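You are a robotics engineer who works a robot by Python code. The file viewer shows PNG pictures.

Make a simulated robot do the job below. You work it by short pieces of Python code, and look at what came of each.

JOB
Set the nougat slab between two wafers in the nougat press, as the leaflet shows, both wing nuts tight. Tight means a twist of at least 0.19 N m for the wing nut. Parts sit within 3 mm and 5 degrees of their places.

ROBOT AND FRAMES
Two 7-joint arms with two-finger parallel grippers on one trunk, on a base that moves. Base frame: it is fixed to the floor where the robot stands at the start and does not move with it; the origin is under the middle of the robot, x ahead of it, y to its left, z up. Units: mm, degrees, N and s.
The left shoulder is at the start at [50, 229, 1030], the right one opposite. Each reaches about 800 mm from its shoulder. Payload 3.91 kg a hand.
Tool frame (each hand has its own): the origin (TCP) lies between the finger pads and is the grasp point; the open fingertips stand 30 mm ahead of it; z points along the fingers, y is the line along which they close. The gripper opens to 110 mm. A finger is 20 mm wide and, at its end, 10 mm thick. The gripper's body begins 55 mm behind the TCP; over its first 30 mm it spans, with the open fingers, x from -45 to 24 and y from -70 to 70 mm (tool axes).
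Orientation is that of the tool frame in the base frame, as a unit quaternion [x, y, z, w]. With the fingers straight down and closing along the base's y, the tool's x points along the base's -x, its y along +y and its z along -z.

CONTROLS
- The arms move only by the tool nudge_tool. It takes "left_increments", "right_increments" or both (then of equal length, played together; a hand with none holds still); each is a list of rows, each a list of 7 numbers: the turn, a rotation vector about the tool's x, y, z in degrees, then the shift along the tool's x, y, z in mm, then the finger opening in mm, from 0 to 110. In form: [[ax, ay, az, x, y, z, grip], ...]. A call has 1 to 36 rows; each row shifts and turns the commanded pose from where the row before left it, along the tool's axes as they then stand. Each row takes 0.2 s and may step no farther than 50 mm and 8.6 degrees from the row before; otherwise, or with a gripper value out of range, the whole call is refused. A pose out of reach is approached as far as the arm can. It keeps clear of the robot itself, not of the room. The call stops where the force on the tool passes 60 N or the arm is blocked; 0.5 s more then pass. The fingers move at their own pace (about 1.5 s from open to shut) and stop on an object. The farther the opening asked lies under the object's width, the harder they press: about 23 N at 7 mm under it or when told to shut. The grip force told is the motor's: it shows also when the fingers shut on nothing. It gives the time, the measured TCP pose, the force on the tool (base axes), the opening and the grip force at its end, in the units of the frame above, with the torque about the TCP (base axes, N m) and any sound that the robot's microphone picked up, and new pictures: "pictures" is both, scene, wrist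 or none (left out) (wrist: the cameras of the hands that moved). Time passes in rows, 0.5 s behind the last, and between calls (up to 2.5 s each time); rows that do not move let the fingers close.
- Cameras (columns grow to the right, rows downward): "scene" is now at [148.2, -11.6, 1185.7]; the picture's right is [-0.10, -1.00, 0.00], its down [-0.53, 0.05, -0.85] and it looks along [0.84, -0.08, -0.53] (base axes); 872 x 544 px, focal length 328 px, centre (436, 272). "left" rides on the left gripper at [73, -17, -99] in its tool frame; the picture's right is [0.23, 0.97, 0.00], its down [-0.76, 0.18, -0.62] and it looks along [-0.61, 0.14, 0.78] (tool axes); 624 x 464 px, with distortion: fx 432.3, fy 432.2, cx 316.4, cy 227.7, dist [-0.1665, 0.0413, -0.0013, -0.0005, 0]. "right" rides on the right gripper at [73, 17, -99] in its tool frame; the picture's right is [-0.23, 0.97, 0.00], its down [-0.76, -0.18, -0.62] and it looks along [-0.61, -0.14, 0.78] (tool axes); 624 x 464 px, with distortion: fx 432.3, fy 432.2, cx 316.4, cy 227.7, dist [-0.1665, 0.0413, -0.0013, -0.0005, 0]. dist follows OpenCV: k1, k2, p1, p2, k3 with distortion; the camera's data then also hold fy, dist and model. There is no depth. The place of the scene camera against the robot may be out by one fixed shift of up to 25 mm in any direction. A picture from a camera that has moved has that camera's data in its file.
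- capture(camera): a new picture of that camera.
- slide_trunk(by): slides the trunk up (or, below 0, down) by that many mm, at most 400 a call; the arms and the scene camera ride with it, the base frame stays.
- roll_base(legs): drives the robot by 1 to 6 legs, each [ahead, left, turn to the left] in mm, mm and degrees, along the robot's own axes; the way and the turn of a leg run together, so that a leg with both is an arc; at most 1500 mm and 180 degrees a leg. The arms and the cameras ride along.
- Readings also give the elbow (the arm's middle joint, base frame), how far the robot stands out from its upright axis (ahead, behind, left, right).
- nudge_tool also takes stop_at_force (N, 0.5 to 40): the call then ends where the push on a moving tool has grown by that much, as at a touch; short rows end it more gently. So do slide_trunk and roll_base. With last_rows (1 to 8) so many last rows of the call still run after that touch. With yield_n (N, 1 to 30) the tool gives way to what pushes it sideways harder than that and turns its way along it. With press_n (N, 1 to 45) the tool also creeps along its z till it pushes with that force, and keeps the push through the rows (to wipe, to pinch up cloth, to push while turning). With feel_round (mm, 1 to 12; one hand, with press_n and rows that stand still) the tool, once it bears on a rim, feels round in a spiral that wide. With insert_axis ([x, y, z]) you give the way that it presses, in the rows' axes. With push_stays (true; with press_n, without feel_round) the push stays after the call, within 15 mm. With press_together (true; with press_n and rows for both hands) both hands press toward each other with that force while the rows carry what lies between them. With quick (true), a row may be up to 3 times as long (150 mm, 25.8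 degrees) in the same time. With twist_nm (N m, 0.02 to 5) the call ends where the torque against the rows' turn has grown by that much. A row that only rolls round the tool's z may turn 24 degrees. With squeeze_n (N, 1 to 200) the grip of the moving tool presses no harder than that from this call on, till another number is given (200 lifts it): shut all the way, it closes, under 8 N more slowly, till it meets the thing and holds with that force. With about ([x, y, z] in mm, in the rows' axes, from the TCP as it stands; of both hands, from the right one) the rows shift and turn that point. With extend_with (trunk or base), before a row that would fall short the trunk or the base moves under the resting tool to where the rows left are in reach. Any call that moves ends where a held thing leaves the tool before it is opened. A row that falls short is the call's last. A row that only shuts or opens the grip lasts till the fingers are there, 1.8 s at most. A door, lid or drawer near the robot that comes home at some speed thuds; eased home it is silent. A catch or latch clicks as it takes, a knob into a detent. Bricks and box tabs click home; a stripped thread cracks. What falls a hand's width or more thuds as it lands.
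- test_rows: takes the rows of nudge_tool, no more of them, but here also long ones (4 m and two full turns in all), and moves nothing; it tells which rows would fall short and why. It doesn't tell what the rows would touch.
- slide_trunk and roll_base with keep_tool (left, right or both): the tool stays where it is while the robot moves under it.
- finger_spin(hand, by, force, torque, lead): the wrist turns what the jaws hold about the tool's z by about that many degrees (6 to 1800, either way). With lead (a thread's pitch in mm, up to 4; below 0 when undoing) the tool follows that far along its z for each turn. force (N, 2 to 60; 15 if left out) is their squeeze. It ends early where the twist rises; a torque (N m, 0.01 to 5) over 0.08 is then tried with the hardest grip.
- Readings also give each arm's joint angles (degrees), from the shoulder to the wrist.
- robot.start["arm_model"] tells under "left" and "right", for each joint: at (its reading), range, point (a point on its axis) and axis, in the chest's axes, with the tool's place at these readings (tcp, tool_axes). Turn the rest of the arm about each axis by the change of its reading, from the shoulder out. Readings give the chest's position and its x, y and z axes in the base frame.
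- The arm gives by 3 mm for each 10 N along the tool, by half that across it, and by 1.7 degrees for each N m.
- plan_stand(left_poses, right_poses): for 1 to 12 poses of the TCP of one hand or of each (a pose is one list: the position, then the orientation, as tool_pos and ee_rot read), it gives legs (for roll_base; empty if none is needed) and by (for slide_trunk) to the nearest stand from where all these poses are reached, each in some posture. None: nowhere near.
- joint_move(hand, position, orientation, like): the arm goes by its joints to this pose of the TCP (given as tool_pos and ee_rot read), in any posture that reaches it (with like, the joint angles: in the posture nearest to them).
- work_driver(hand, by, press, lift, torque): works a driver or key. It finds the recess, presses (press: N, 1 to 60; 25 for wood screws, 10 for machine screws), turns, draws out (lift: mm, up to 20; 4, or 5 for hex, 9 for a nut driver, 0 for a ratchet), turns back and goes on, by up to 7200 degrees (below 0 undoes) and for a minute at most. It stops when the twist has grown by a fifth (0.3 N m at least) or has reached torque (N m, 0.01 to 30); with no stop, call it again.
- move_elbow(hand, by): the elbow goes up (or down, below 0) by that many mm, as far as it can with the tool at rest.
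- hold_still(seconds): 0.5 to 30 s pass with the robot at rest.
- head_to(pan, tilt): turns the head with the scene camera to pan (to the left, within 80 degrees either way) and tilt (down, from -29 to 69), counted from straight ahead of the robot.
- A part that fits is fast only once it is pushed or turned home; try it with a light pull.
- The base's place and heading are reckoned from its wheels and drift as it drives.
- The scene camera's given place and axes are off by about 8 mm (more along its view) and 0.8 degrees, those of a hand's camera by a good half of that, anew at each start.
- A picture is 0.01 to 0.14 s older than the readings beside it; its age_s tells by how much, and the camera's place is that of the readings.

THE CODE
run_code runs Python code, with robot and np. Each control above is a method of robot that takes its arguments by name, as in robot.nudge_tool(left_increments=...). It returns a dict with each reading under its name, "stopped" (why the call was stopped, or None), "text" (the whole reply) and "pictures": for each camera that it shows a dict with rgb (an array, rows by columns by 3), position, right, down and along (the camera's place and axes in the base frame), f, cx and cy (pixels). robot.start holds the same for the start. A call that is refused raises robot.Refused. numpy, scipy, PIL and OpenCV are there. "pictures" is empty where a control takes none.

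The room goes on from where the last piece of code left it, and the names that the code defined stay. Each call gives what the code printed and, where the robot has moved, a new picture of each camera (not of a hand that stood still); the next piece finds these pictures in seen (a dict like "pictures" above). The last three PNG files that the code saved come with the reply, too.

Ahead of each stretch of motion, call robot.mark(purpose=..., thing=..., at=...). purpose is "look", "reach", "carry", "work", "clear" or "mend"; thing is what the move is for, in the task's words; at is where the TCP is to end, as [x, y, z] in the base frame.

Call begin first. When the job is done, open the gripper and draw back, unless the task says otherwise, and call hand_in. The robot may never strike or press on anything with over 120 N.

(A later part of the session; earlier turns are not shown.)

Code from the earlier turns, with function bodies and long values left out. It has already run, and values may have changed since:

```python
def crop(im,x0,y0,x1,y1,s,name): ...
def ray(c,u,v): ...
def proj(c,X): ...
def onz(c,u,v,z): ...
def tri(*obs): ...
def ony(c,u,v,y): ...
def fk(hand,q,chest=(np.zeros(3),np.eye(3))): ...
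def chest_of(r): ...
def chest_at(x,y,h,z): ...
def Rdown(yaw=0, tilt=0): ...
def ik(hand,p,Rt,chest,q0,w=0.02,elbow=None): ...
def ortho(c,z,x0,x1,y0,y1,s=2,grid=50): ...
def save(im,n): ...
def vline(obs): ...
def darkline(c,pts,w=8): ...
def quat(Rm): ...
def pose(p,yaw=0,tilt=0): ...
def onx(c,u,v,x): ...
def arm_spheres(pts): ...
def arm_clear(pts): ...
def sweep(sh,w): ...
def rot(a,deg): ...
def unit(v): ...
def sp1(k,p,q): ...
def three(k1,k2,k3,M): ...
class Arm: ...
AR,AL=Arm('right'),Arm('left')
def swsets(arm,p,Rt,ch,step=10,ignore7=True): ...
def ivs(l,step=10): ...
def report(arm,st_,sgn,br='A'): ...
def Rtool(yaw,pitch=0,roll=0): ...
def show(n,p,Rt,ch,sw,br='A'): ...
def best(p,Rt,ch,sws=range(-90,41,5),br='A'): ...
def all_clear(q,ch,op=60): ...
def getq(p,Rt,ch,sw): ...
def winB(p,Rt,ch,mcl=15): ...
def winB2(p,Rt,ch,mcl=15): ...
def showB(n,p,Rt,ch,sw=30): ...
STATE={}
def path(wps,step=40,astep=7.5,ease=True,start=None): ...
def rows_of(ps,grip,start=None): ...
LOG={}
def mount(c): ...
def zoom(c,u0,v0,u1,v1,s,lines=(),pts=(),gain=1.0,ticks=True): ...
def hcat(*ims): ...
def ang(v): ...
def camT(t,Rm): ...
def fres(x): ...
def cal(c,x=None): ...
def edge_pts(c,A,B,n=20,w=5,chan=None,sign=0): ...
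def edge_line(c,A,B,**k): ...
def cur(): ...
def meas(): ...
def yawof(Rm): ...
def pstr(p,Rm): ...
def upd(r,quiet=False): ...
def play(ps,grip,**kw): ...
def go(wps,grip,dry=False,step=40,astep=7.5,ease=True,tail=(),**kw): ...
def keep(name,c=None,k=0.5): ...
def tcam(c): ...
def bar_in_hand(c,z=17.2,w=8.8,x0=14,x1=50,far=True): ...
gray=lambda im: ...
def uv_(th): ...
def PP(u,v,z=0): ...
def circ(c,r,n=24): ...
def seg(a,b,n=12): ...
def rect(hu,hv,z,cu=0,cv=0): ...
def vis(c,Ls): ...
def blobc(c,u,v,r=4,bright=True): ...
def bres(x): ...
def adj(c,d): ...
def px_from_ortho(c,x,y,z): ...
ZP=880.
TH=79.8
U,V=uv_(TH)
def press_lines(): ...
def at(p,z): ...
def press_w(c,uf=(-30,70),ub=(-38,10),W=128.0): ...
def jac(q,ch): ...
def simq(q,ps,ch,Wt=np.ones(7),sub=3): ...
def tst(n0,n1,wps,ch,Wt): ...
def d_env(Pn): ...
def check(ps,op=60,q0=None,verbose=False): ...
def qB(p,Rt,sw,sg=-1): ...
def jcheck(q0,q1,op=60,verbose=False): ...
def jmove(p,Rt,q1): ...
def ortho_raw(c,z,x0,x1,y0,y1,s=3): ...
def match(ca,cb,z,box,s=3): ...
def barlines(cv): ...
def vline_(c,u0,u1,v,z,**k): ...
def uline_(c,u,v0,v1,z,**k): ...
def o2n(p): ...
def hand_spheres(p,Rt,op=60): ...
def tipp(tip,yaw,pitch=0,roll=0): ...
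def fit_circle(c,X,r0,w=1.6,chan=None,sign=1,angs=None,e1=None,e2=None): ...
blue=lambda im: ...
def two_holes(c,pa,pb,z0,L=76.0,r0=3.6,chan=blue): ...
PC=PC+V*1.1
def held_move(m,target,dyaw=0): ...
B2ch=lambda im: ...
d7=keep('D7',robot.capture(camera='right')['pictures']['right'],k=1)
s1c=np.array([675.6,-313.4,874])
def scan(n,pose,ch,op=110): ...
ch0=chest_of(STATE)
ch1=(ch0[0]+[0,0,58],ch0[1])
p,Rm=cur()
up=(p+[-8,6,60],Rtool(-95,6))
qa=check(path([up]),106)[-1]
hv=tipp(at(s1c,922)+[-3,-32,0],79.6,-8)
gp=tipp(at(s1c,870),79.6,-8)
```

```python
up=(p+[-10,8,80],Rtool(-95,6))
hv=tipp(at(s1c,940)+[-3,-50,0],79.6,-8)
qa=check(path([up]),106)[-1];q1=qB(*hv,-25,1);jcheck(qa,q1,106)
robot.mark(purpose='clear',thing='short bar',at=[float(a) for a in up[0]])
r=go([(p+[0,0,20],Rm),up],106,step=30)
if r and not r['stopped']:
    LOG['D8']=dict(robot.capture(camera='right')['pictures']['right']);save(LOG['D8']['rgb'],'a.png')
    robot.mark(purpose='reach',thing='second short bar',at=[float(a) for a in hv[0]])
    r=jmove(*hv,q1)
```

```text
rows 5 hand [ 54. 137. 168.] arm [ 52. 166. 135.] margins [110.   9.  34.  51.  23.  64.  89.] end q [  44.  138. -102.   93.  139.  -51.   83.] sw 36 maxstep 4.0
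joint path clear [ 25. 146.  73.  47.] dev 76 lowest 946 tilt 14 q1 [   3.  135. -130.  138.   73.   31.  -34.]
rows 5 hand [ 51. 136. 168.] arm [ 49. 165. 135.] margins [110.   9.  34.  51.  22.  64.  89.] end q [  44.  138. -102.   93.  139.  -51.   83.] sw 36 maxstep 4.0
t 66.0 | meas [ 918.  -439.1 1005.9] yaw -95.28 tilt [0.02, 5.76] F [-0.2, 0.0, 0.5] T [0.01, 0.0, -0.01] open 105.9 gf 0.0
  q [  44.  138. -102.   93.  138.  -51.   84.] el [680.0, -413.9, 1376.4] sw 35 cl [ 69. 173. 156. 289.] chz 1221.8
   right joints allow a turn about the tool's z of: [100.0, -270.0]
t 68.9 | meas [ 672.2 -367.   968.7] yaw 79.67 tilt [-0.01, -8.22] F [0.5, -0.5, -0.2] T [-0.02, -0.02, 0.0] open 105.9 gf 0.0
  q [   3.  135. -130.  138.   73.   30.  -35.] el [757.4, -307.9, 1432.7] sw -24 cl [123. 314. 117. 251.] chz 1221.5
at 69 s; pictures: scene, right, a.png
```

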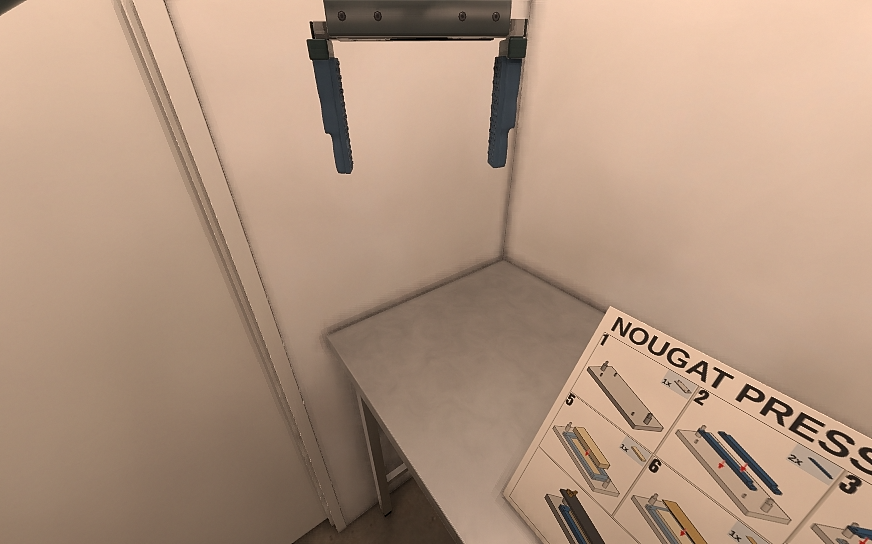

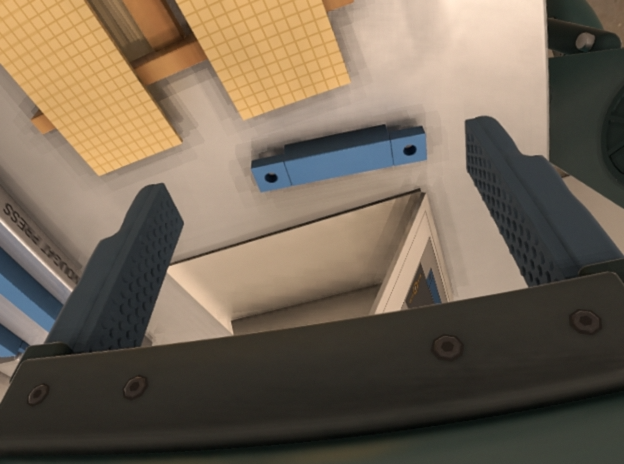

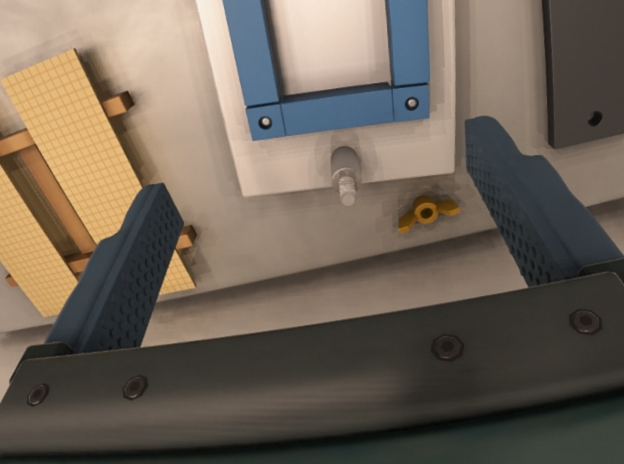

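```python
e1=keep('E1',k=1)
A_,B_=two_holes(e1,(271,178),(409.7,150.3),874);m=(A_+B_)/2
print('leaflet foot',onz(e1,169,265,863),onz(e1,421,189,863),onz(e1,426,193,863))
s1c=m.copy();yw=ang(A_-B_)+90
u_=uv_(yw)[0]
gp=tipp(at(s1c,m[2]-5.0)+3*u_,yw,-8);print(gp[0],yw)
qs=check(path([tipp(at(s1c,892)+[0,-6,0],yw,-8),gp]),106)
save(zoom(e1,0,0,480,330,3),'a.png')
```

```text
E1 settled [ 672.3 -367.3  969. ] yaw 79.67 tilt [0.02, -8.19] | cmd [ 671.8 -367.5  969.7] yaw 79.60 tilt [-0.0, -8.0]
holes (array([ 714.7, -321.1,  874.7]), 3.43, 0.06) (array([ 640. , -307.4,  874.7]), 3.44, 0.04) mid [ 677.3 -314.3  874.7] ang -10.35
leaflet foot [ 824.1 -272.1  863. ] [ 641.1 -266.4  863. ] [ 639.  -261.8  863. ]
[ 677.1 -315.4  899.4] 79.64966461628585
rows 5 hand [ 95. 392.  15.] arm [133. 291.  58.] margins [71. 11. 18.  2. 45. 88. 99.] end q [  14.  123. -125.  141.  119.   25.  -73.] sw -19 maxstep 20.0
at 69 s; pictures: a.png
```

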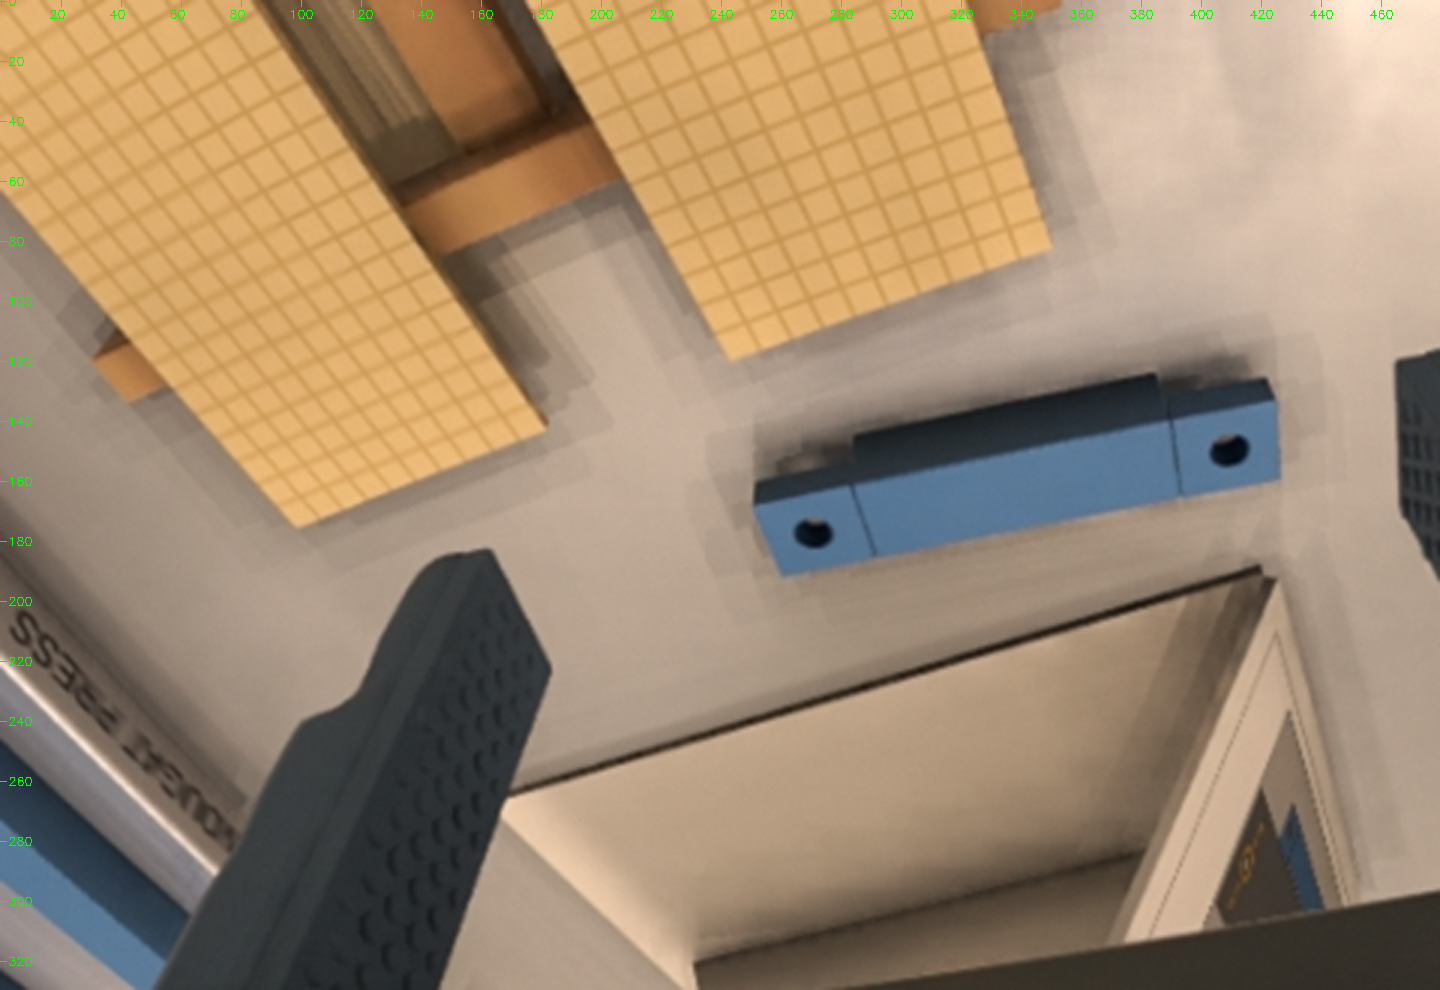

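```python
robot.mark(purpose='reach',thing='second short bar',at=[float(a) for a in gp[0]])
r=go([tipp(at(s1c,892)+[0,-6,0],yw,-8),gp],106,step=17)
```

```text
rows 8 hand [ 90. 392.  15.] arm [128. 288.  58.] margins [70. 11. 18.  2. 46. 86. 99.] end q [  13.  122. -124.  141.  118.   25.  -73.] sw -20 maxstep 10.0
t 70.7 | meas [ 677.5 -317.   899.9] yaw 79.51 tilt [-0.02, -8.22] F [-0.4, 0.5, 0.8] T [-0.02, 0.01, 0.01] open 105.9 gf 0.1
  q [   4.  120. -119.  141.  114.   30.  -66.] el [802.3, -327.1, 1359.9] sw -25 cl [171. 269.  56. 181.] chz 1221.1
   right joints allow a turn about the tool's z of: [290.0, -110.0]
at 71 s; pictures: scene, right
```

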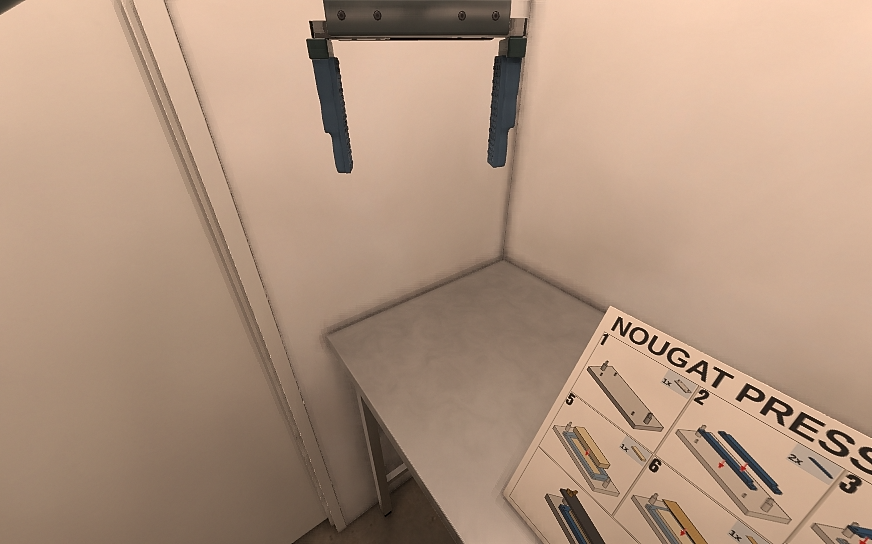

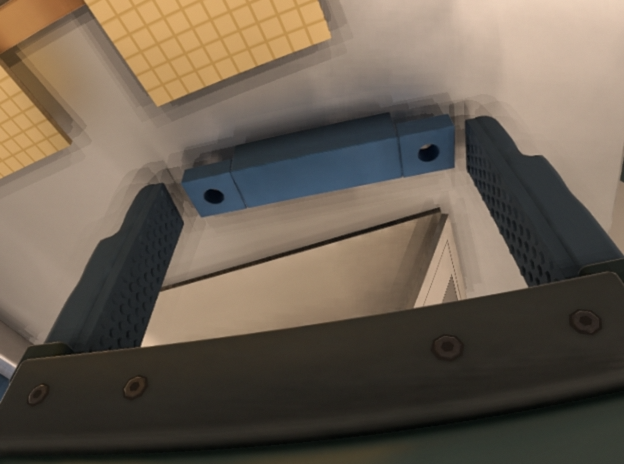

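```python
e2=keep('E2',k=1)
A_,B_=two_holes(e2,(213.5,196.5),(428.7,152.7),874);m=(A_+B_)/2
tip=e2['tpc']+30*e2['tRc'][:,2];print('tip',tip,'tip-bar along u',(tip-m)@u_,'v',(tip-m)@uv_(yw)[1],'depth',m[2]-tip[2])
p,Rm=cur()
hv=tipp(PP(99+3,0,46),TH,-8)
wc=[(p+[0,-3,16],Rm),tipp((730,-368,925),79.6,-8),tipp((860,-352,935),79.6,-8),hv]
qs=check(path(wc,step=28),94)
print('wafer corners',tri((e1,243.5,120),(e2,160,106)),tri((e1,350,82),(e2,332,40)),tri((e1,181.5,142.5),(e2,71,146)))
```

```text
E2 settled [ 678.8 -318.1  899.7] yaw 79.52 tilt [-0.09, -8.18] | cmd [ 677.1 -315.4  899.4] yaw 79.65 tilt [0.0, -8.0]
holes (array([ 714.6, -322.5,  873.9]), 3.58, 0.02) (array([ 639.9, -308.7,  873.9]), 3.6, 0.03) mid [ 677.2 -315.6  873.9] ang -10.42
tip [ 679.5 -313.9  870. ] tip-bar along u 2.0823883583193115 v 1.9563293970062536 depth 3.8640224800092255
rows 16 hand [ 84. 112.  21.] arm [122. 134.  64.] margins [ 26.   7.  25.   2.  55.  77. 110.] end q [-40. 140. -65. 104.  53.  38.  42.] sw -22 maxstep 16.0
wafer corners (array([ 708.8, -360.6,  875.8]), [0.8, 0.8]) (array([ 654.3, -360.2,  881.4]), [0.2, 0.2]) (array([ 744.5, -362.3,  875.4]), [0.5, 0.5])
at 71 s; pictures: none, as the robot has not moved
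```

```python
p=p+0.7*u_-1.8*uv_(yw)[1]+[0,0,-1.5]
r=play([(p,Rm),(p,Rm)],[100,0])
if 90<r['right_opening']<96:
    robot.mark(purpose='carry',thing='second short bar',at=[float(a) for a in hv[0]])
    r=go([(p+[0,-3,16],Rm)]+wc[1:],0,step=28)
```

```text
t 71.8 | meas [ 676.6 -315.1  901.2] yaw 79.58 tilt [-0.21, -7.63] F [0.5, -0.9, 3.4] T [0.03, -0.01, 0.0] open 92.9 gf 23.1
  q [   3.  120. -118.  141.  116.   30.  -67.] el [804.3, -325.1, 1355.7] sw -25 cl [172. 267.  55. 181.] chz 1221.2
   right joints allow a turn about the tool's z of: [290.0, -110.0]
rows 16 hand [ 83. 114.  20.] arm [122. 134.  63.] margins [ 26.   7.  25.   2.  54.  77. 109.] end q [-40. 140. -65. 104.  53.  38.  42.] sw -22 maxstep 16.0
t 75.4 | meas [ 962.2 -245.6  956.2] yaw 79.68 tilt [0.21, -7.59] F [0.2, 0.2, 0.2] T [0.01, 0.02, -0.05] open 92.9 gf 23.0
  q [-40. 140. -64. 105.  54.  37.  42.] el [836.5, -145.3, 1390.0] sw -22 cl [257. 137. 109. 237.] chz 1221.2
   right joints allow a turn about the tool's z of: [140.0, -300.0]
at 75 s; pictures: scene, right
```

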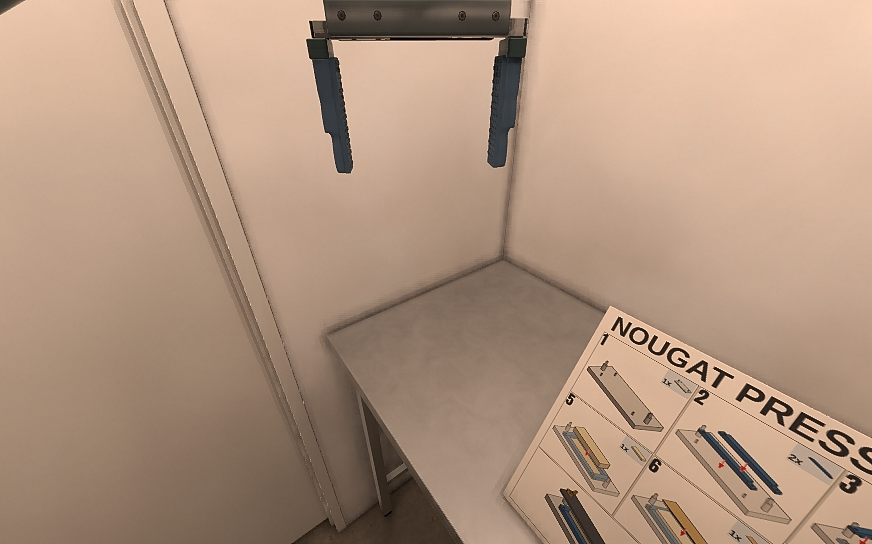

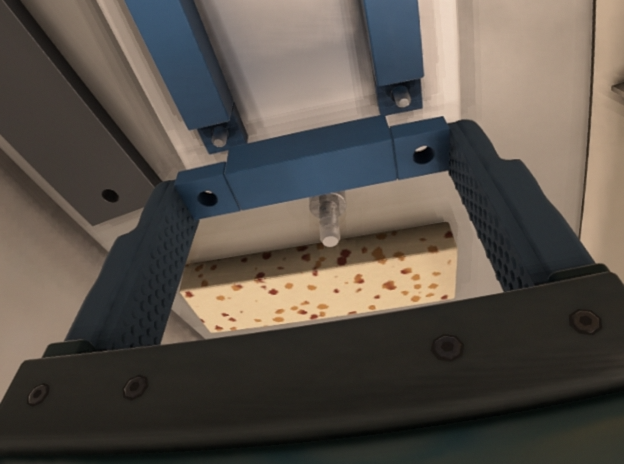

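```python
e3=keep('E3',k=1)
A_,B_=two_holes(e3,(207.5,199),(423.7,155),930);m=(A_+B_)/2;print('in tool',e3['tRc'].T@(m-e3['tpc']),'was',e2['tRc'].T@(np.array([677.2,-315.6,873.9])-e2['tpc']))
print('holes uv',np.round([(A_-PC)@U,(A_-PC)@V,(B_-PC)@U,(B_-PC)@V],2))
save(np.vstack([hcat(zoom(e3,170,110,260,225,7,gain=1.7),zoom(e3,365,65,455,180,7,gain=1.7))]),'a.png')
z=m[2]-ZP
print('top far edge',uline_(e3,(m-PC)@U+9,-20,20,z),'near top',uline_(e3,(m-PC)@U-9,-20,20,z,chan=B2ch,w=3),'near bottom',uline_(e3,(m-PC)@U-9,-20,20,z-14))
```

```text
E3 settled [ 963.8 -246.8  956.4] yaw 79.63 tilt [0.22, -7.64] | cmd [ 965.3 -249.   955.7] yaw 79.80 tilt [0.0, -8.0]
holes (array([1001.6, -252.2,  932. ]), 3.52, 0.04) (array([ 926.9, -238.7,  932. ]), 3.45, 0.07) mid [ 964.3 -245.5  932. ] ang -10.26
in tool [ 1.8 -0.1 24.4] was [ 1.5  2.  25.9]
holes uv [101.1  36.3 101.1 -39.7]
top far edge [109.44, 109.47, -10.15, 0.04] near top [92.1, 92.2, -10.05, 0.09] near bottom [91.3, 91.29, -10.22, 0.03]
at 75 s; pictures: a.png
```

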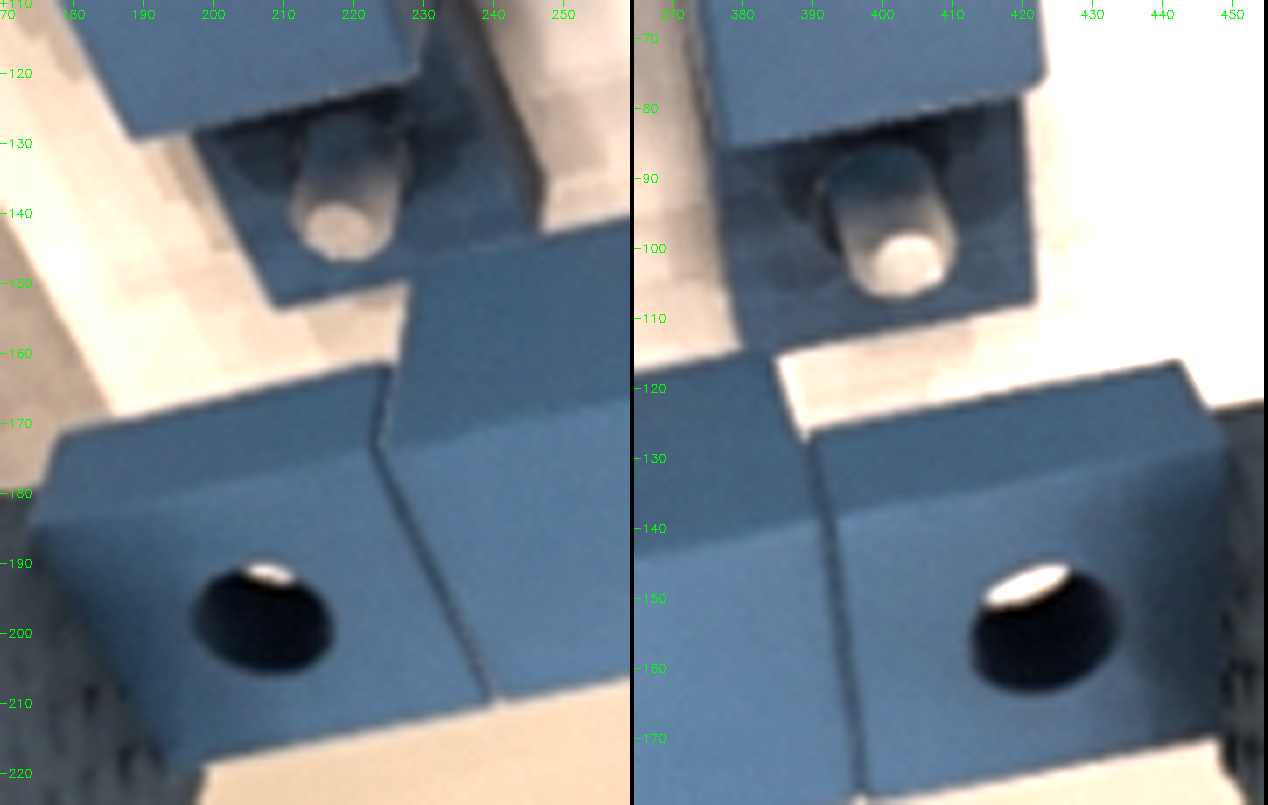

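```python
def two_pts(c,pa,pb,z0,L=76.):
    z=z0
    for _ in range(3):
        a,b=onz(c,*pa,z),onz(c,*pb,z);z=c['position'][2]-(c['position'][2]-z)*L/np.linalg.norm(a-b)
    return a,b
a,b=two_pts(e3,(217.7,142.4),(403.1,102),896);pm=(a+b)/2
print(a,b,'uv',(pm-PC)@U,(pm-PC)@V,'ang',ang(a-b))
print('steps',(onz(e3,208,125.3,pm[2]-0.7)-PC)@U,(onz(e3,400,81.5,pm[2]-0.7)-PC)@U)
for z in(0,2):print(z,vline_(e3,45,85,47.3,14+z),vline_(e3,68,85,-47.3,14+z),'end',uline_(e3,149,-20,20,z,chan=gray))
mh=m-0.5*U
pt,Rt=held_move(mh,at(pm,pm[2]+7+2.5),ang(a-b)-ang(A_-B_))
robot.mark(purpose='carry',thing='second short bar',at=[float(pt[0]),float(pt[1]),float(pt[2]-9)])
r=go([(pt,Rt)],0,step=12)
```

```text
[1002.1 -253.1  898.2] [ 927.3 -239.6  898.2] uv 100.32585897970219 -1.063631586035366 ang -10.214218724960652
steps 91.98641316679972 91.74068787874636
0 [48.13, 48.19, 79.71, 0.02] [-48.56, -48.56, 79.8, 0.01] end [150.75, 148.96, -12.76, 1.47]
2 [47.21, 47.28, 79.7, 0.02] [-48.31, -48.26, 79.62, 0.02] end [150.68, 150.75, -10.1, 0.68]
rows 5 hand [216. 115. 127.] arm [255. 136. 103.] margins [ 24.   7.  83.  39. 110.  78. 130.] end q [-42. 137. -61. 103.  54.  35.  41.] sw -20 maxstep 1.0
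t 76.7 | meas [ 964.6 -244.3  931.1] yaw 80.09 tilt [0.15, -7.66] F [-0.2, 0.3, -0.4] T [0.0, 0.0, 0.01] open 92.9 gf 22.9
  q [-42. 137. -61. 103.  54.  34.  41.] el [848.9, -158.3, 1377.7] sw -20 cl [257. 134. 103. 214.] chz 1221.2
   right joints allow a turn about the tool's z of: [140.0, -300.0]
at 77 s; pictures: scene, right
```

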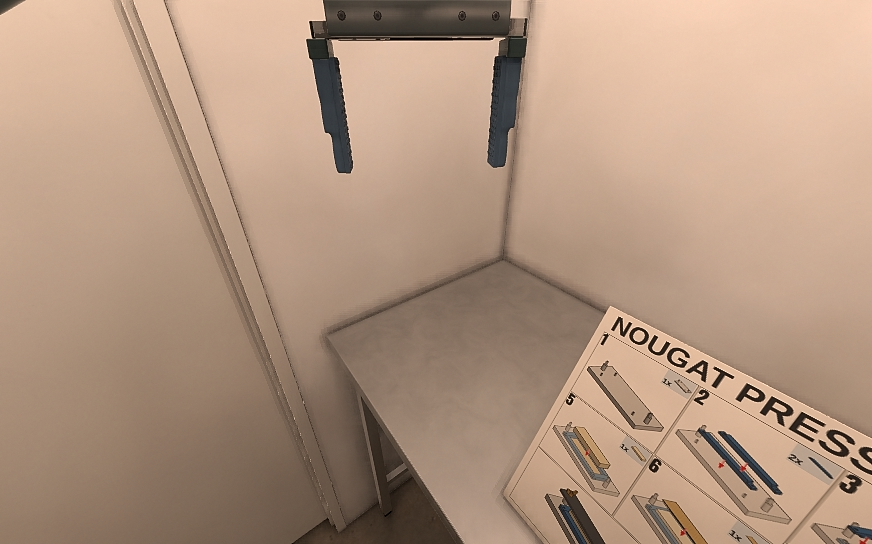

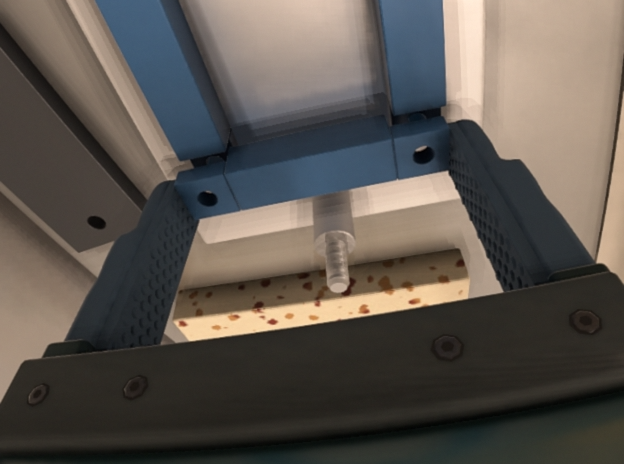

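```python
e4=keep('E4',k=1)
A_,B_=two_holes(e4,(207.5,199),(423.7,155),907);m=(A_+B_)/2;print('holes uv',np.round([(A_-PC)@U,(A_-PC)@V,(B_-PC)@U,(B_-PC)@V],2))
def frameL(c,z):
    f=vline_(c,62,86,47.3,z);b=vline_(c,68,86,-47.8,z);s1=uline_(c,91.8,32,44,z,chan=B2ch,w=5,n=10);s2=uline_(c,91.8,-45,-33,z,chan=B2ch,w=5,n=10)
    return 'z %.1f width %.2f vmid %.2f step %.2f %.2f'%(z,f[1]-b[1],(f[1]+b[1])/2,(s1[0]+s1[1])/2,(s2[0]+s2[1])/2)
print(frameL(e3,17.5))
for z in(16,17.5,19):print(frameL(e4,z))
save(np.vstack([hcat(zoom(e4,165,135,255,225,7,gain=1.9),zoom(e4,370,90,460,180,7,gain=1.9))]),'a.png')
```

```text
E4 settled [ 966.3 -246.5  931. ] yaw 80.13 tilt [0.19, -7.66] | cmd [ 964.4 -247.2  932.1] yaw 79.68 tilt [0.22, -7.64]
holes (array([1004.1, -251.6,  906.6]), 3.53, 0.04) (array([ 929.2, -238.7,  906.6]), 3.48, 0.08) mid [ 966.7 -245.1  906.6] ang -9.76
holes uv [102.2  38.7 101.6 -37.3]
z 17.5 width 94.56 vmid -0.69 step 92.15 91.95
z 16.0 width 94.58 vmid -0.61 step 91.25 91.00
z 17.5 width 93.48 vmid -0.78 step 90.34 90.27
z 19.0 width 92.95 vmid -0.70 step 92.59 92.16
at 77 s; pictures: a.png
```

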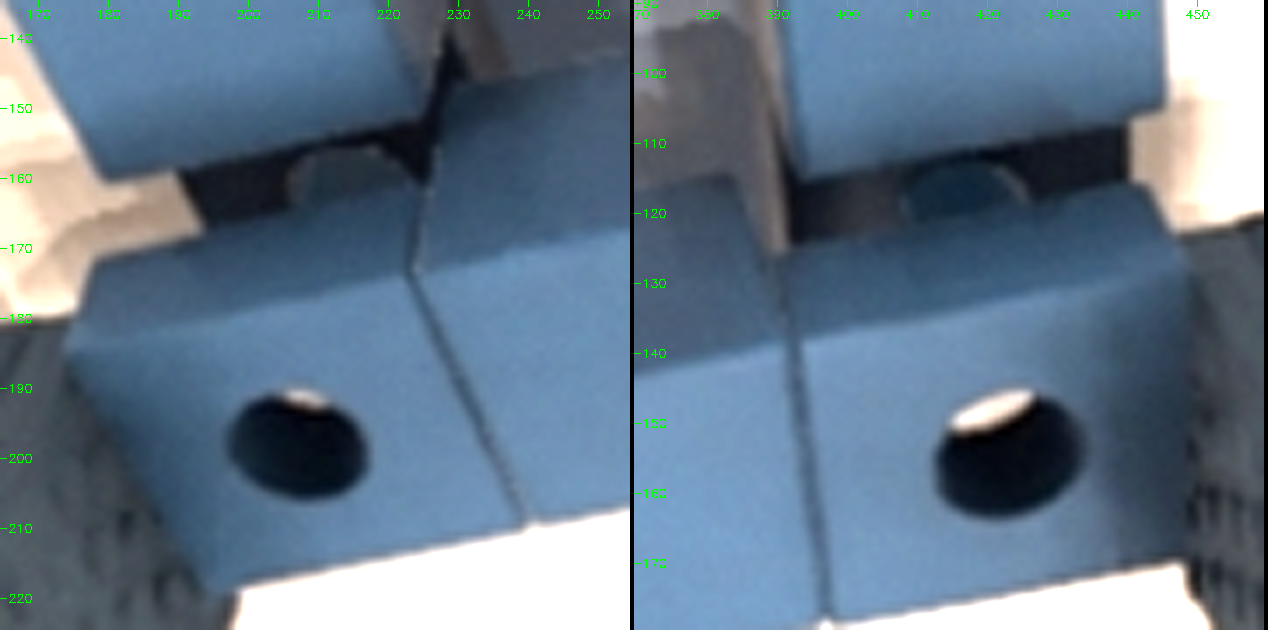

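```python
mh=m-0.3*U
pt,Rt=held_move(mh,at(PP(99.15,-1.0),m[2]-0.3),-0.45)
p,Rm=cur()
r=play([((p+pt)/2,Rt),(pt,Rt)],0)
```

```text
t 77.3 | meas [ 962.7 -247.8  930.7] yaw 79.52 tilt [0.18, -7.75] F [0.6, 0.2, -0.7] T [0.01, -0.03, -0.02] open 92.9 gf 23.0
  q [-41. 136. -62. 104.  54.  34.  41.] el [846.3, -162.6, 1373.1] sw -19 cl [254. 138. 101. 212.] chz 1221.2
   right joints allow a turn about the tool's z of: [140.0, -300.0]
at 77 s; pictures: scene, right
```

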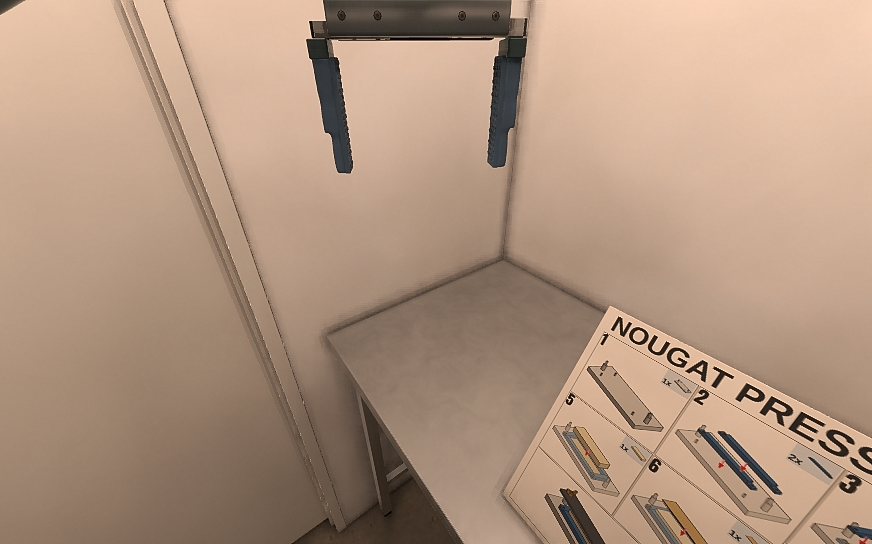

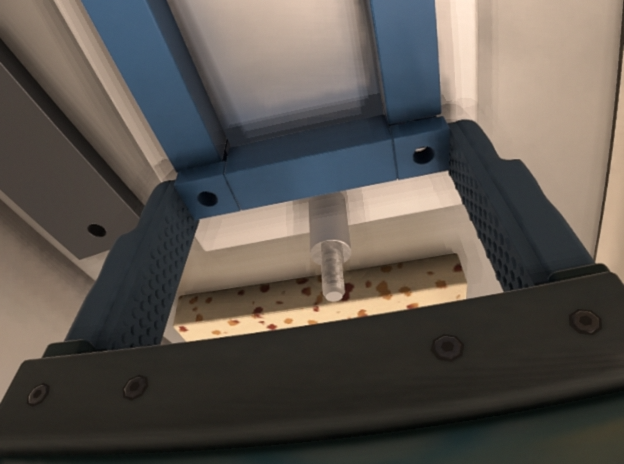

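```python
e5=keep('E5',k=1)
A_,B_=two_holes(e5,(207.5,199),(423.7,155),907);m=(A_+B_)/2;print('holes uv',np.round([(A_-PC)@U,(A_-PC)@V,(B_-PC)@U,(B_-PC)@V],2))
for z in(16,17.5):print(frameL(e5,z))
for c in(e4,e5):print('end',uline_(c,149,25,55,1,chan=gray,w=8),'plate hole',fit_circle(c,onz(c,96,222 if c is e4 else 231,868),4,chan=gray))
save(np.vstack([hcat(zoom(e5,165,135,255,225,7,gain=1.9),zoom(e5,370,90,460,180,7,gain=1.9))]),'a.png')
```

```text
E5 settled [ 962.5 -248.   930.8] yaw 79.58 tilt [0.15, -7.7] | cmd [ 964.2 -248.6  930.7] yaw 79.68 tilt [0.19, -7.66]
holes (array([1000.3, -253.4,  906.3]), 3.55, 0.03) (array([ 925.5, -239.8,  906.3]), 3.5, 0.07) mid [ 962.9 -246.6  906.3] ang -10.33
holes uv [ 99.7  35.2  99.9 -40.8]
z 16.0 width 95.42 vmid -1.39 step 91.59 91.89
z 17.5 width 94.79 vmid -1.62 step 91.29 90.90
end [149.7, 149.81, -10.0, 0.02] plate hole (array([1090.2, -235.3,  868. ]), 4.76, 0.04)
end [151.71, 151.79, -10.05, 0.04] plate hole (array([1090.4, -233.6,  868. ]), 4.78, 0.06)
at 77 s; pictures: a.png
```

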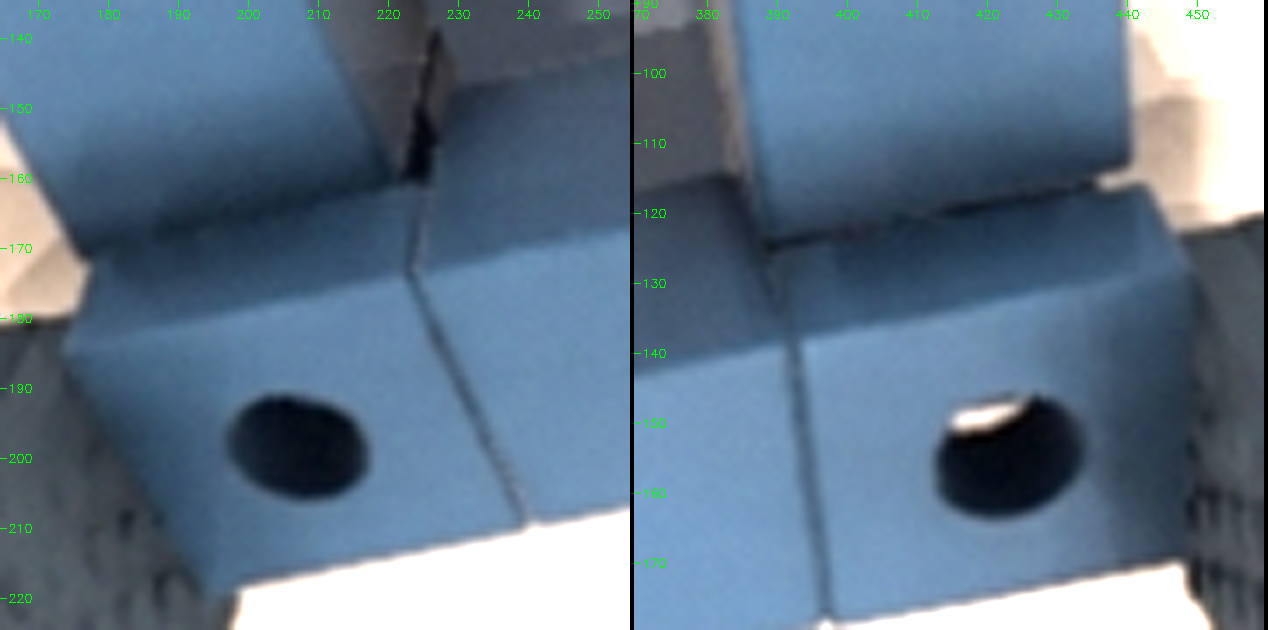

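```python
t_=m+1.0*U+0.9*V
ps=[held_move(m,at(t_,m[2]-z),0.1) for z in (0,0.3,2,4,6,8,10.5)]
r=play(ps,0,stop_at_force=6)
```

```text
t 78.9 | meas [ 963.4 -248.3  930.2] yaw 79.52 tilt [0.11, -7.67] F [-0.8, 0.5, 0.1] T [-0.01, -0.02, 0.0] open 92.9 gf 23.0
  q [-41. 136. -61. 103.  54.  34.  41.] el [846.7, -159.2, 1374.9] sw -19 cl [255. 136. 102. 212.] chz 1221.1
   right joints allow a turn about the tool's z of: [140.0, -300.0] | stopped in row 5 (right hand): the force on the tool changed by as much as was asked; the commanded pose now lies on the row's line, as far along as the tool got
at 79 s; pictures: scene
```

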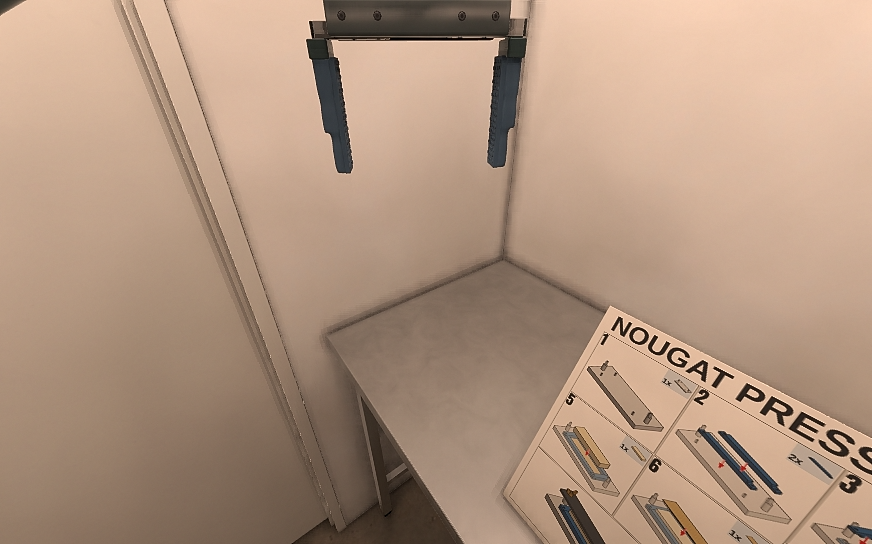

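```python
e6=keep('E6',robot.capture(camera='right')['pictures']['right'],k=1)
A_,B_=two_holes(e6,(207.5,199),(423.7,155),907);m=(A_+B_)/2;print('holes uv',np.round([(A_-PC)@U,(A_-PC)@V,(B_-PC)@U,(B_-PC)@V],2),'in tool',e6['tRc'].T@(m-e6['tpc']))
for z in(16,17.5):print(frameL(e6,z))
print('end',uline_(e6,149,25,55,1,chan=gray,w=8),'plate hole',fit_circle(e6,onz(e6,96,230,868),4,chan=gray))
for s_ in(-1,1):
    fc=e6['tpc']+e6['tRc']@[10,s_*46.5,30];print('finger corner',np.round([(fc-PC)@U,(fc-PC)@V,fc[2]],1))
save(np.vstack([hcat(zoom(e6,155,135,245,225,7,gain=1.9),zoom(e6,375,90,465,180,7,gain=1.9))]),'a.png')
```

```text
E6 settled [ 965.  -249.1  929.7] yaw 79.60 tilt [0.15, -7.68] | cmd [ 963.4 -248.3  930.2] yaw 79.52 tilt [0.11, -7.67]
holes (array([1002.7, -254.5,  905.2]), 3.54, 0.03) (array([ 928. , -240.9,  905.2]), 3.47, 0.05) mid [ 965.4 -247.7  905.2] ang -10.33
holes uv [ 99.   37.8  99.2 -38.2] in tool [ 1.8 -0.1 24.4]
z 16.0 width 95.56 vmid -0.97 step 91.34 90.52
z 17.5 width 94.41 vmid -1.18 step 91.19 91.38
end [149.27, 149.37, -10.01, 0.03] plate hole (array([1090. , -235.8,  868. ]), 4.75, 0.09)
finger corner [ 91.6  46.2 898.7]
finger corner [ 92.  -46.8 898.5]
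at 79 s; pictures: a.png
```

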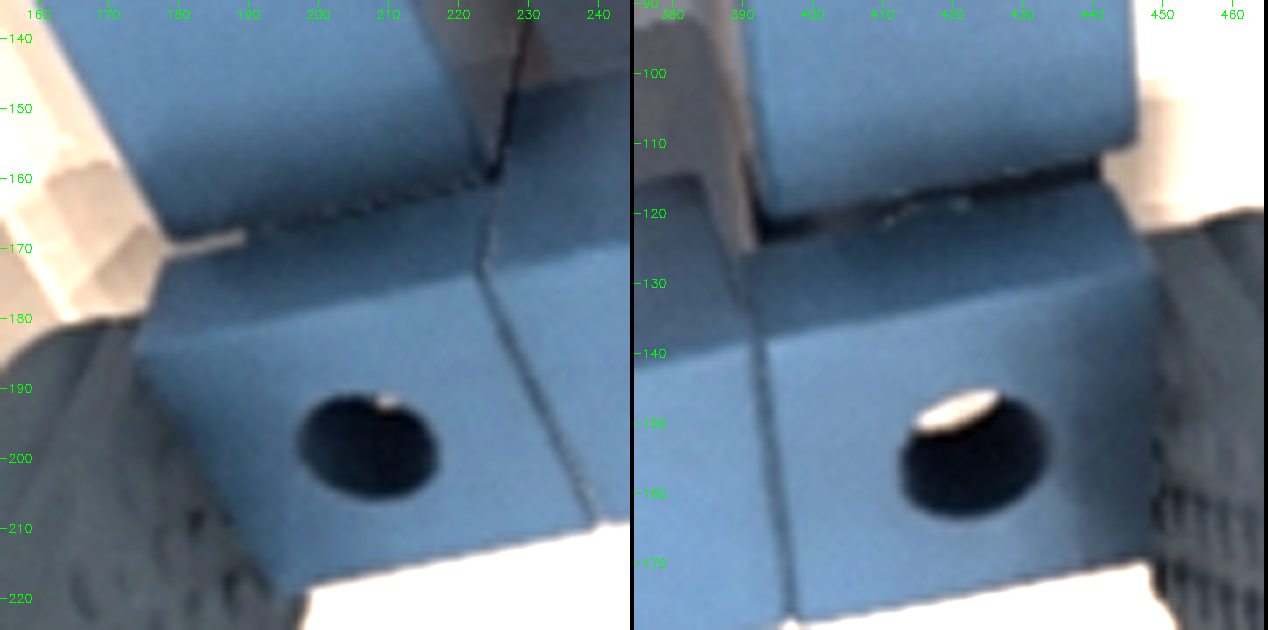

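```python
p,Rm=cur();ax=[float(a) for a in Rm.T@[0,0,-1.]]
ps=[(p-d*V,Rm) for d in (0.3,0.6,0.9,0.9,0.9,0.9,0.9)]
r=play(ps,0,press_n=4,insert_axis=ax)
e7=keep('E7',robot.capture(camera='right')['pictures']['right'],k=1)
save(zoom(e7,100,50,560,330,3,gain=1.5),'b.png')
```

```text
t 80.5 | meas [ 963.3 -246.9  929.5] yaw 79.70 tilt [0.45, -7.7] F [-0.2, 0.3, 5.5] T [-0.08, -0.14, 0.02] open 92.9 gf 22.7
  q [-41. 136. -61. 104.  54.  33.  41.] el [847.4, -161.7, 1375.3] sw -19 cl [256. 139. 101. 213.] chz 1222.2
   right joints allow a turn about the tool's z of: [140.0, -300.0]
E7 settled [ 963.3 -248.9  929.2] yaw 79.69 tilt [0.49, -7.64] | cmd [ 963.3 -246.9  929.5] yaw 79.70 tilt [0.45, -7.7]
at 81 s; pictures: scene, b.png
```

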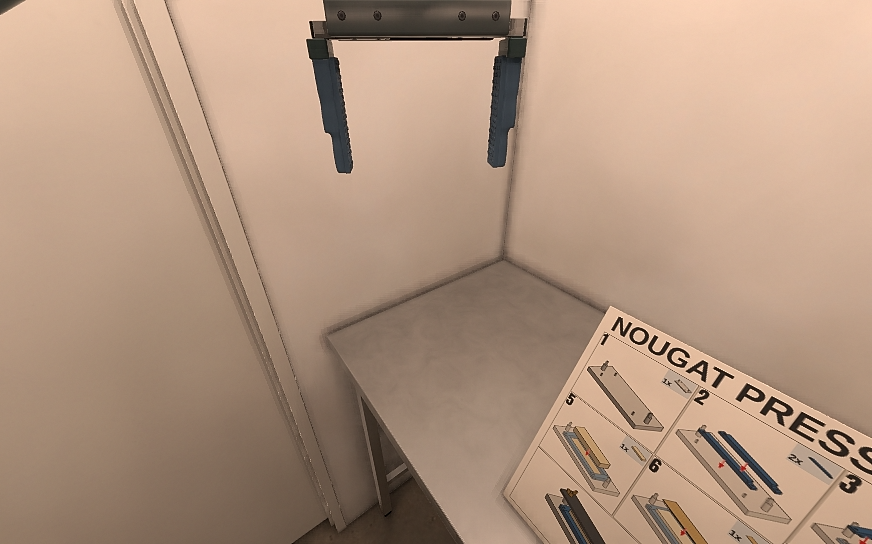

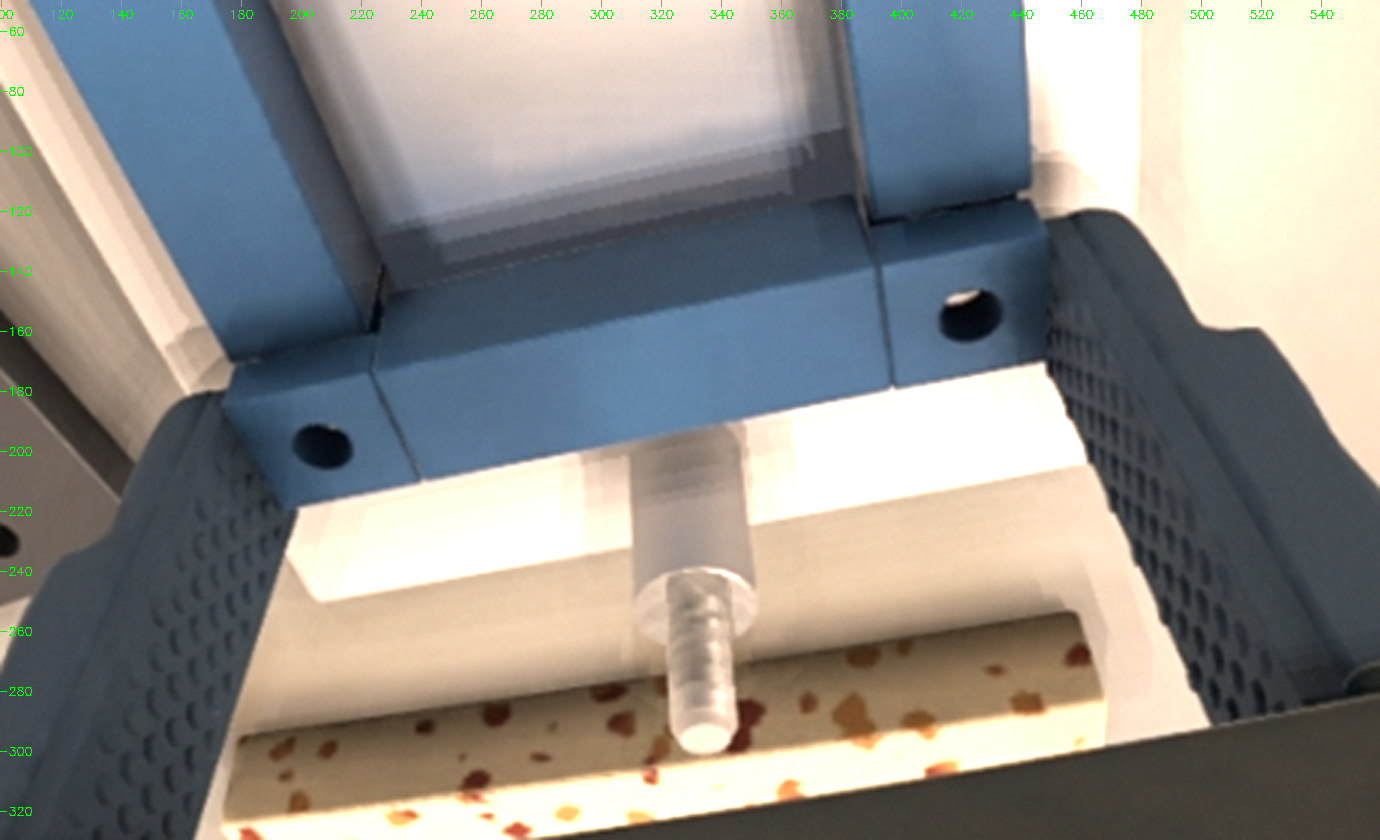

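```python
A_,B_=two_holes(e7,(207.5,199),(423.7,155),907);m=(A_+B_)/2;print('holes uv',np.round([(A_-PC)@U,(A_-PC)@V,(B_-PC)@U,(B_-PC)@V],2),'in tool',e7['tRc'].T@(m-e7['tpc']))
# register every view by the stud tip, base edges and frame width
for c,n,tipuv in((e3,'e3',(330.5,241)),(e4,'e4',(338,284)),(e5,'e5',(333.5,296)),(e6,'e6',None),(e7,'e7',(335,295.5))):
    z=17.5
    for _ in range(3):
        f=vline_(c,62,86,47,z);b=vline_(c,68,86,-48,z);w=f[1]-b[1];zz=z;z=z+(c['position'][2]-ZP-z)*(1-93.8/w)
    en=uline_(c,150,25,55,zz-15.5,chan=gray,w=8) if n!='e3' else [np.nan]*2
    hm=c['tpc']+c['tRc']@[1.8,-0.1,24.4]
    print(n,'bar top z %.2f'%zz,'vmid %.2f'%((f[1]+b[1])/2),'end %.2f'%np.mean(en[:2]),'held: above %.2f v %.2f u-end %.2f'%(hm[2]-ZP-zz,(hm-PC)@V-(f[1]+b[1])/2,(hm-PC)@U-np.mean(en[:2])))
save(np.vstack([hcat(zoom(c,165,140,235,185,11,gain=2.0),zoom(c,380,100,455,145,11,gain=2.0)) for c in(e6,e7)]),'a.png')
```

```text
holes (array([1001.3, -254.3,  904.9]), 3.54, 0.02) (array([ 926.4, -241.1,  904.9]), 3.48, 0.07) mid [ 963.9 -247.7  904.9] ang -9.98
holes uv [ 99.   36.3  98.7 -39.7] in tool [ 2.  -0.1 24.3]
e3 bar top z 18.68 vmid -0.85 end nan held: above 33.32 v -0.79 u-end nan
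e4 bar top z 17.03 vmid -0.75 end 149.24 held: above 9.60 v 1.44 u-end -47.34
e5 bar top z 19.54 vmid -1.74 end 148.62 held: above 6.82 v -1.03 u-end -48.81
e6 bar top z 18.36 vmid -1.29 end 147.41 held: above 6.88 v 1.14 u-end -48.25
e7 bar top z 18.39 vmid -1.50 end 147.30 held: above 6.39 v -0.18 u-end -48.30
at 81 s; pictures: a.png
```

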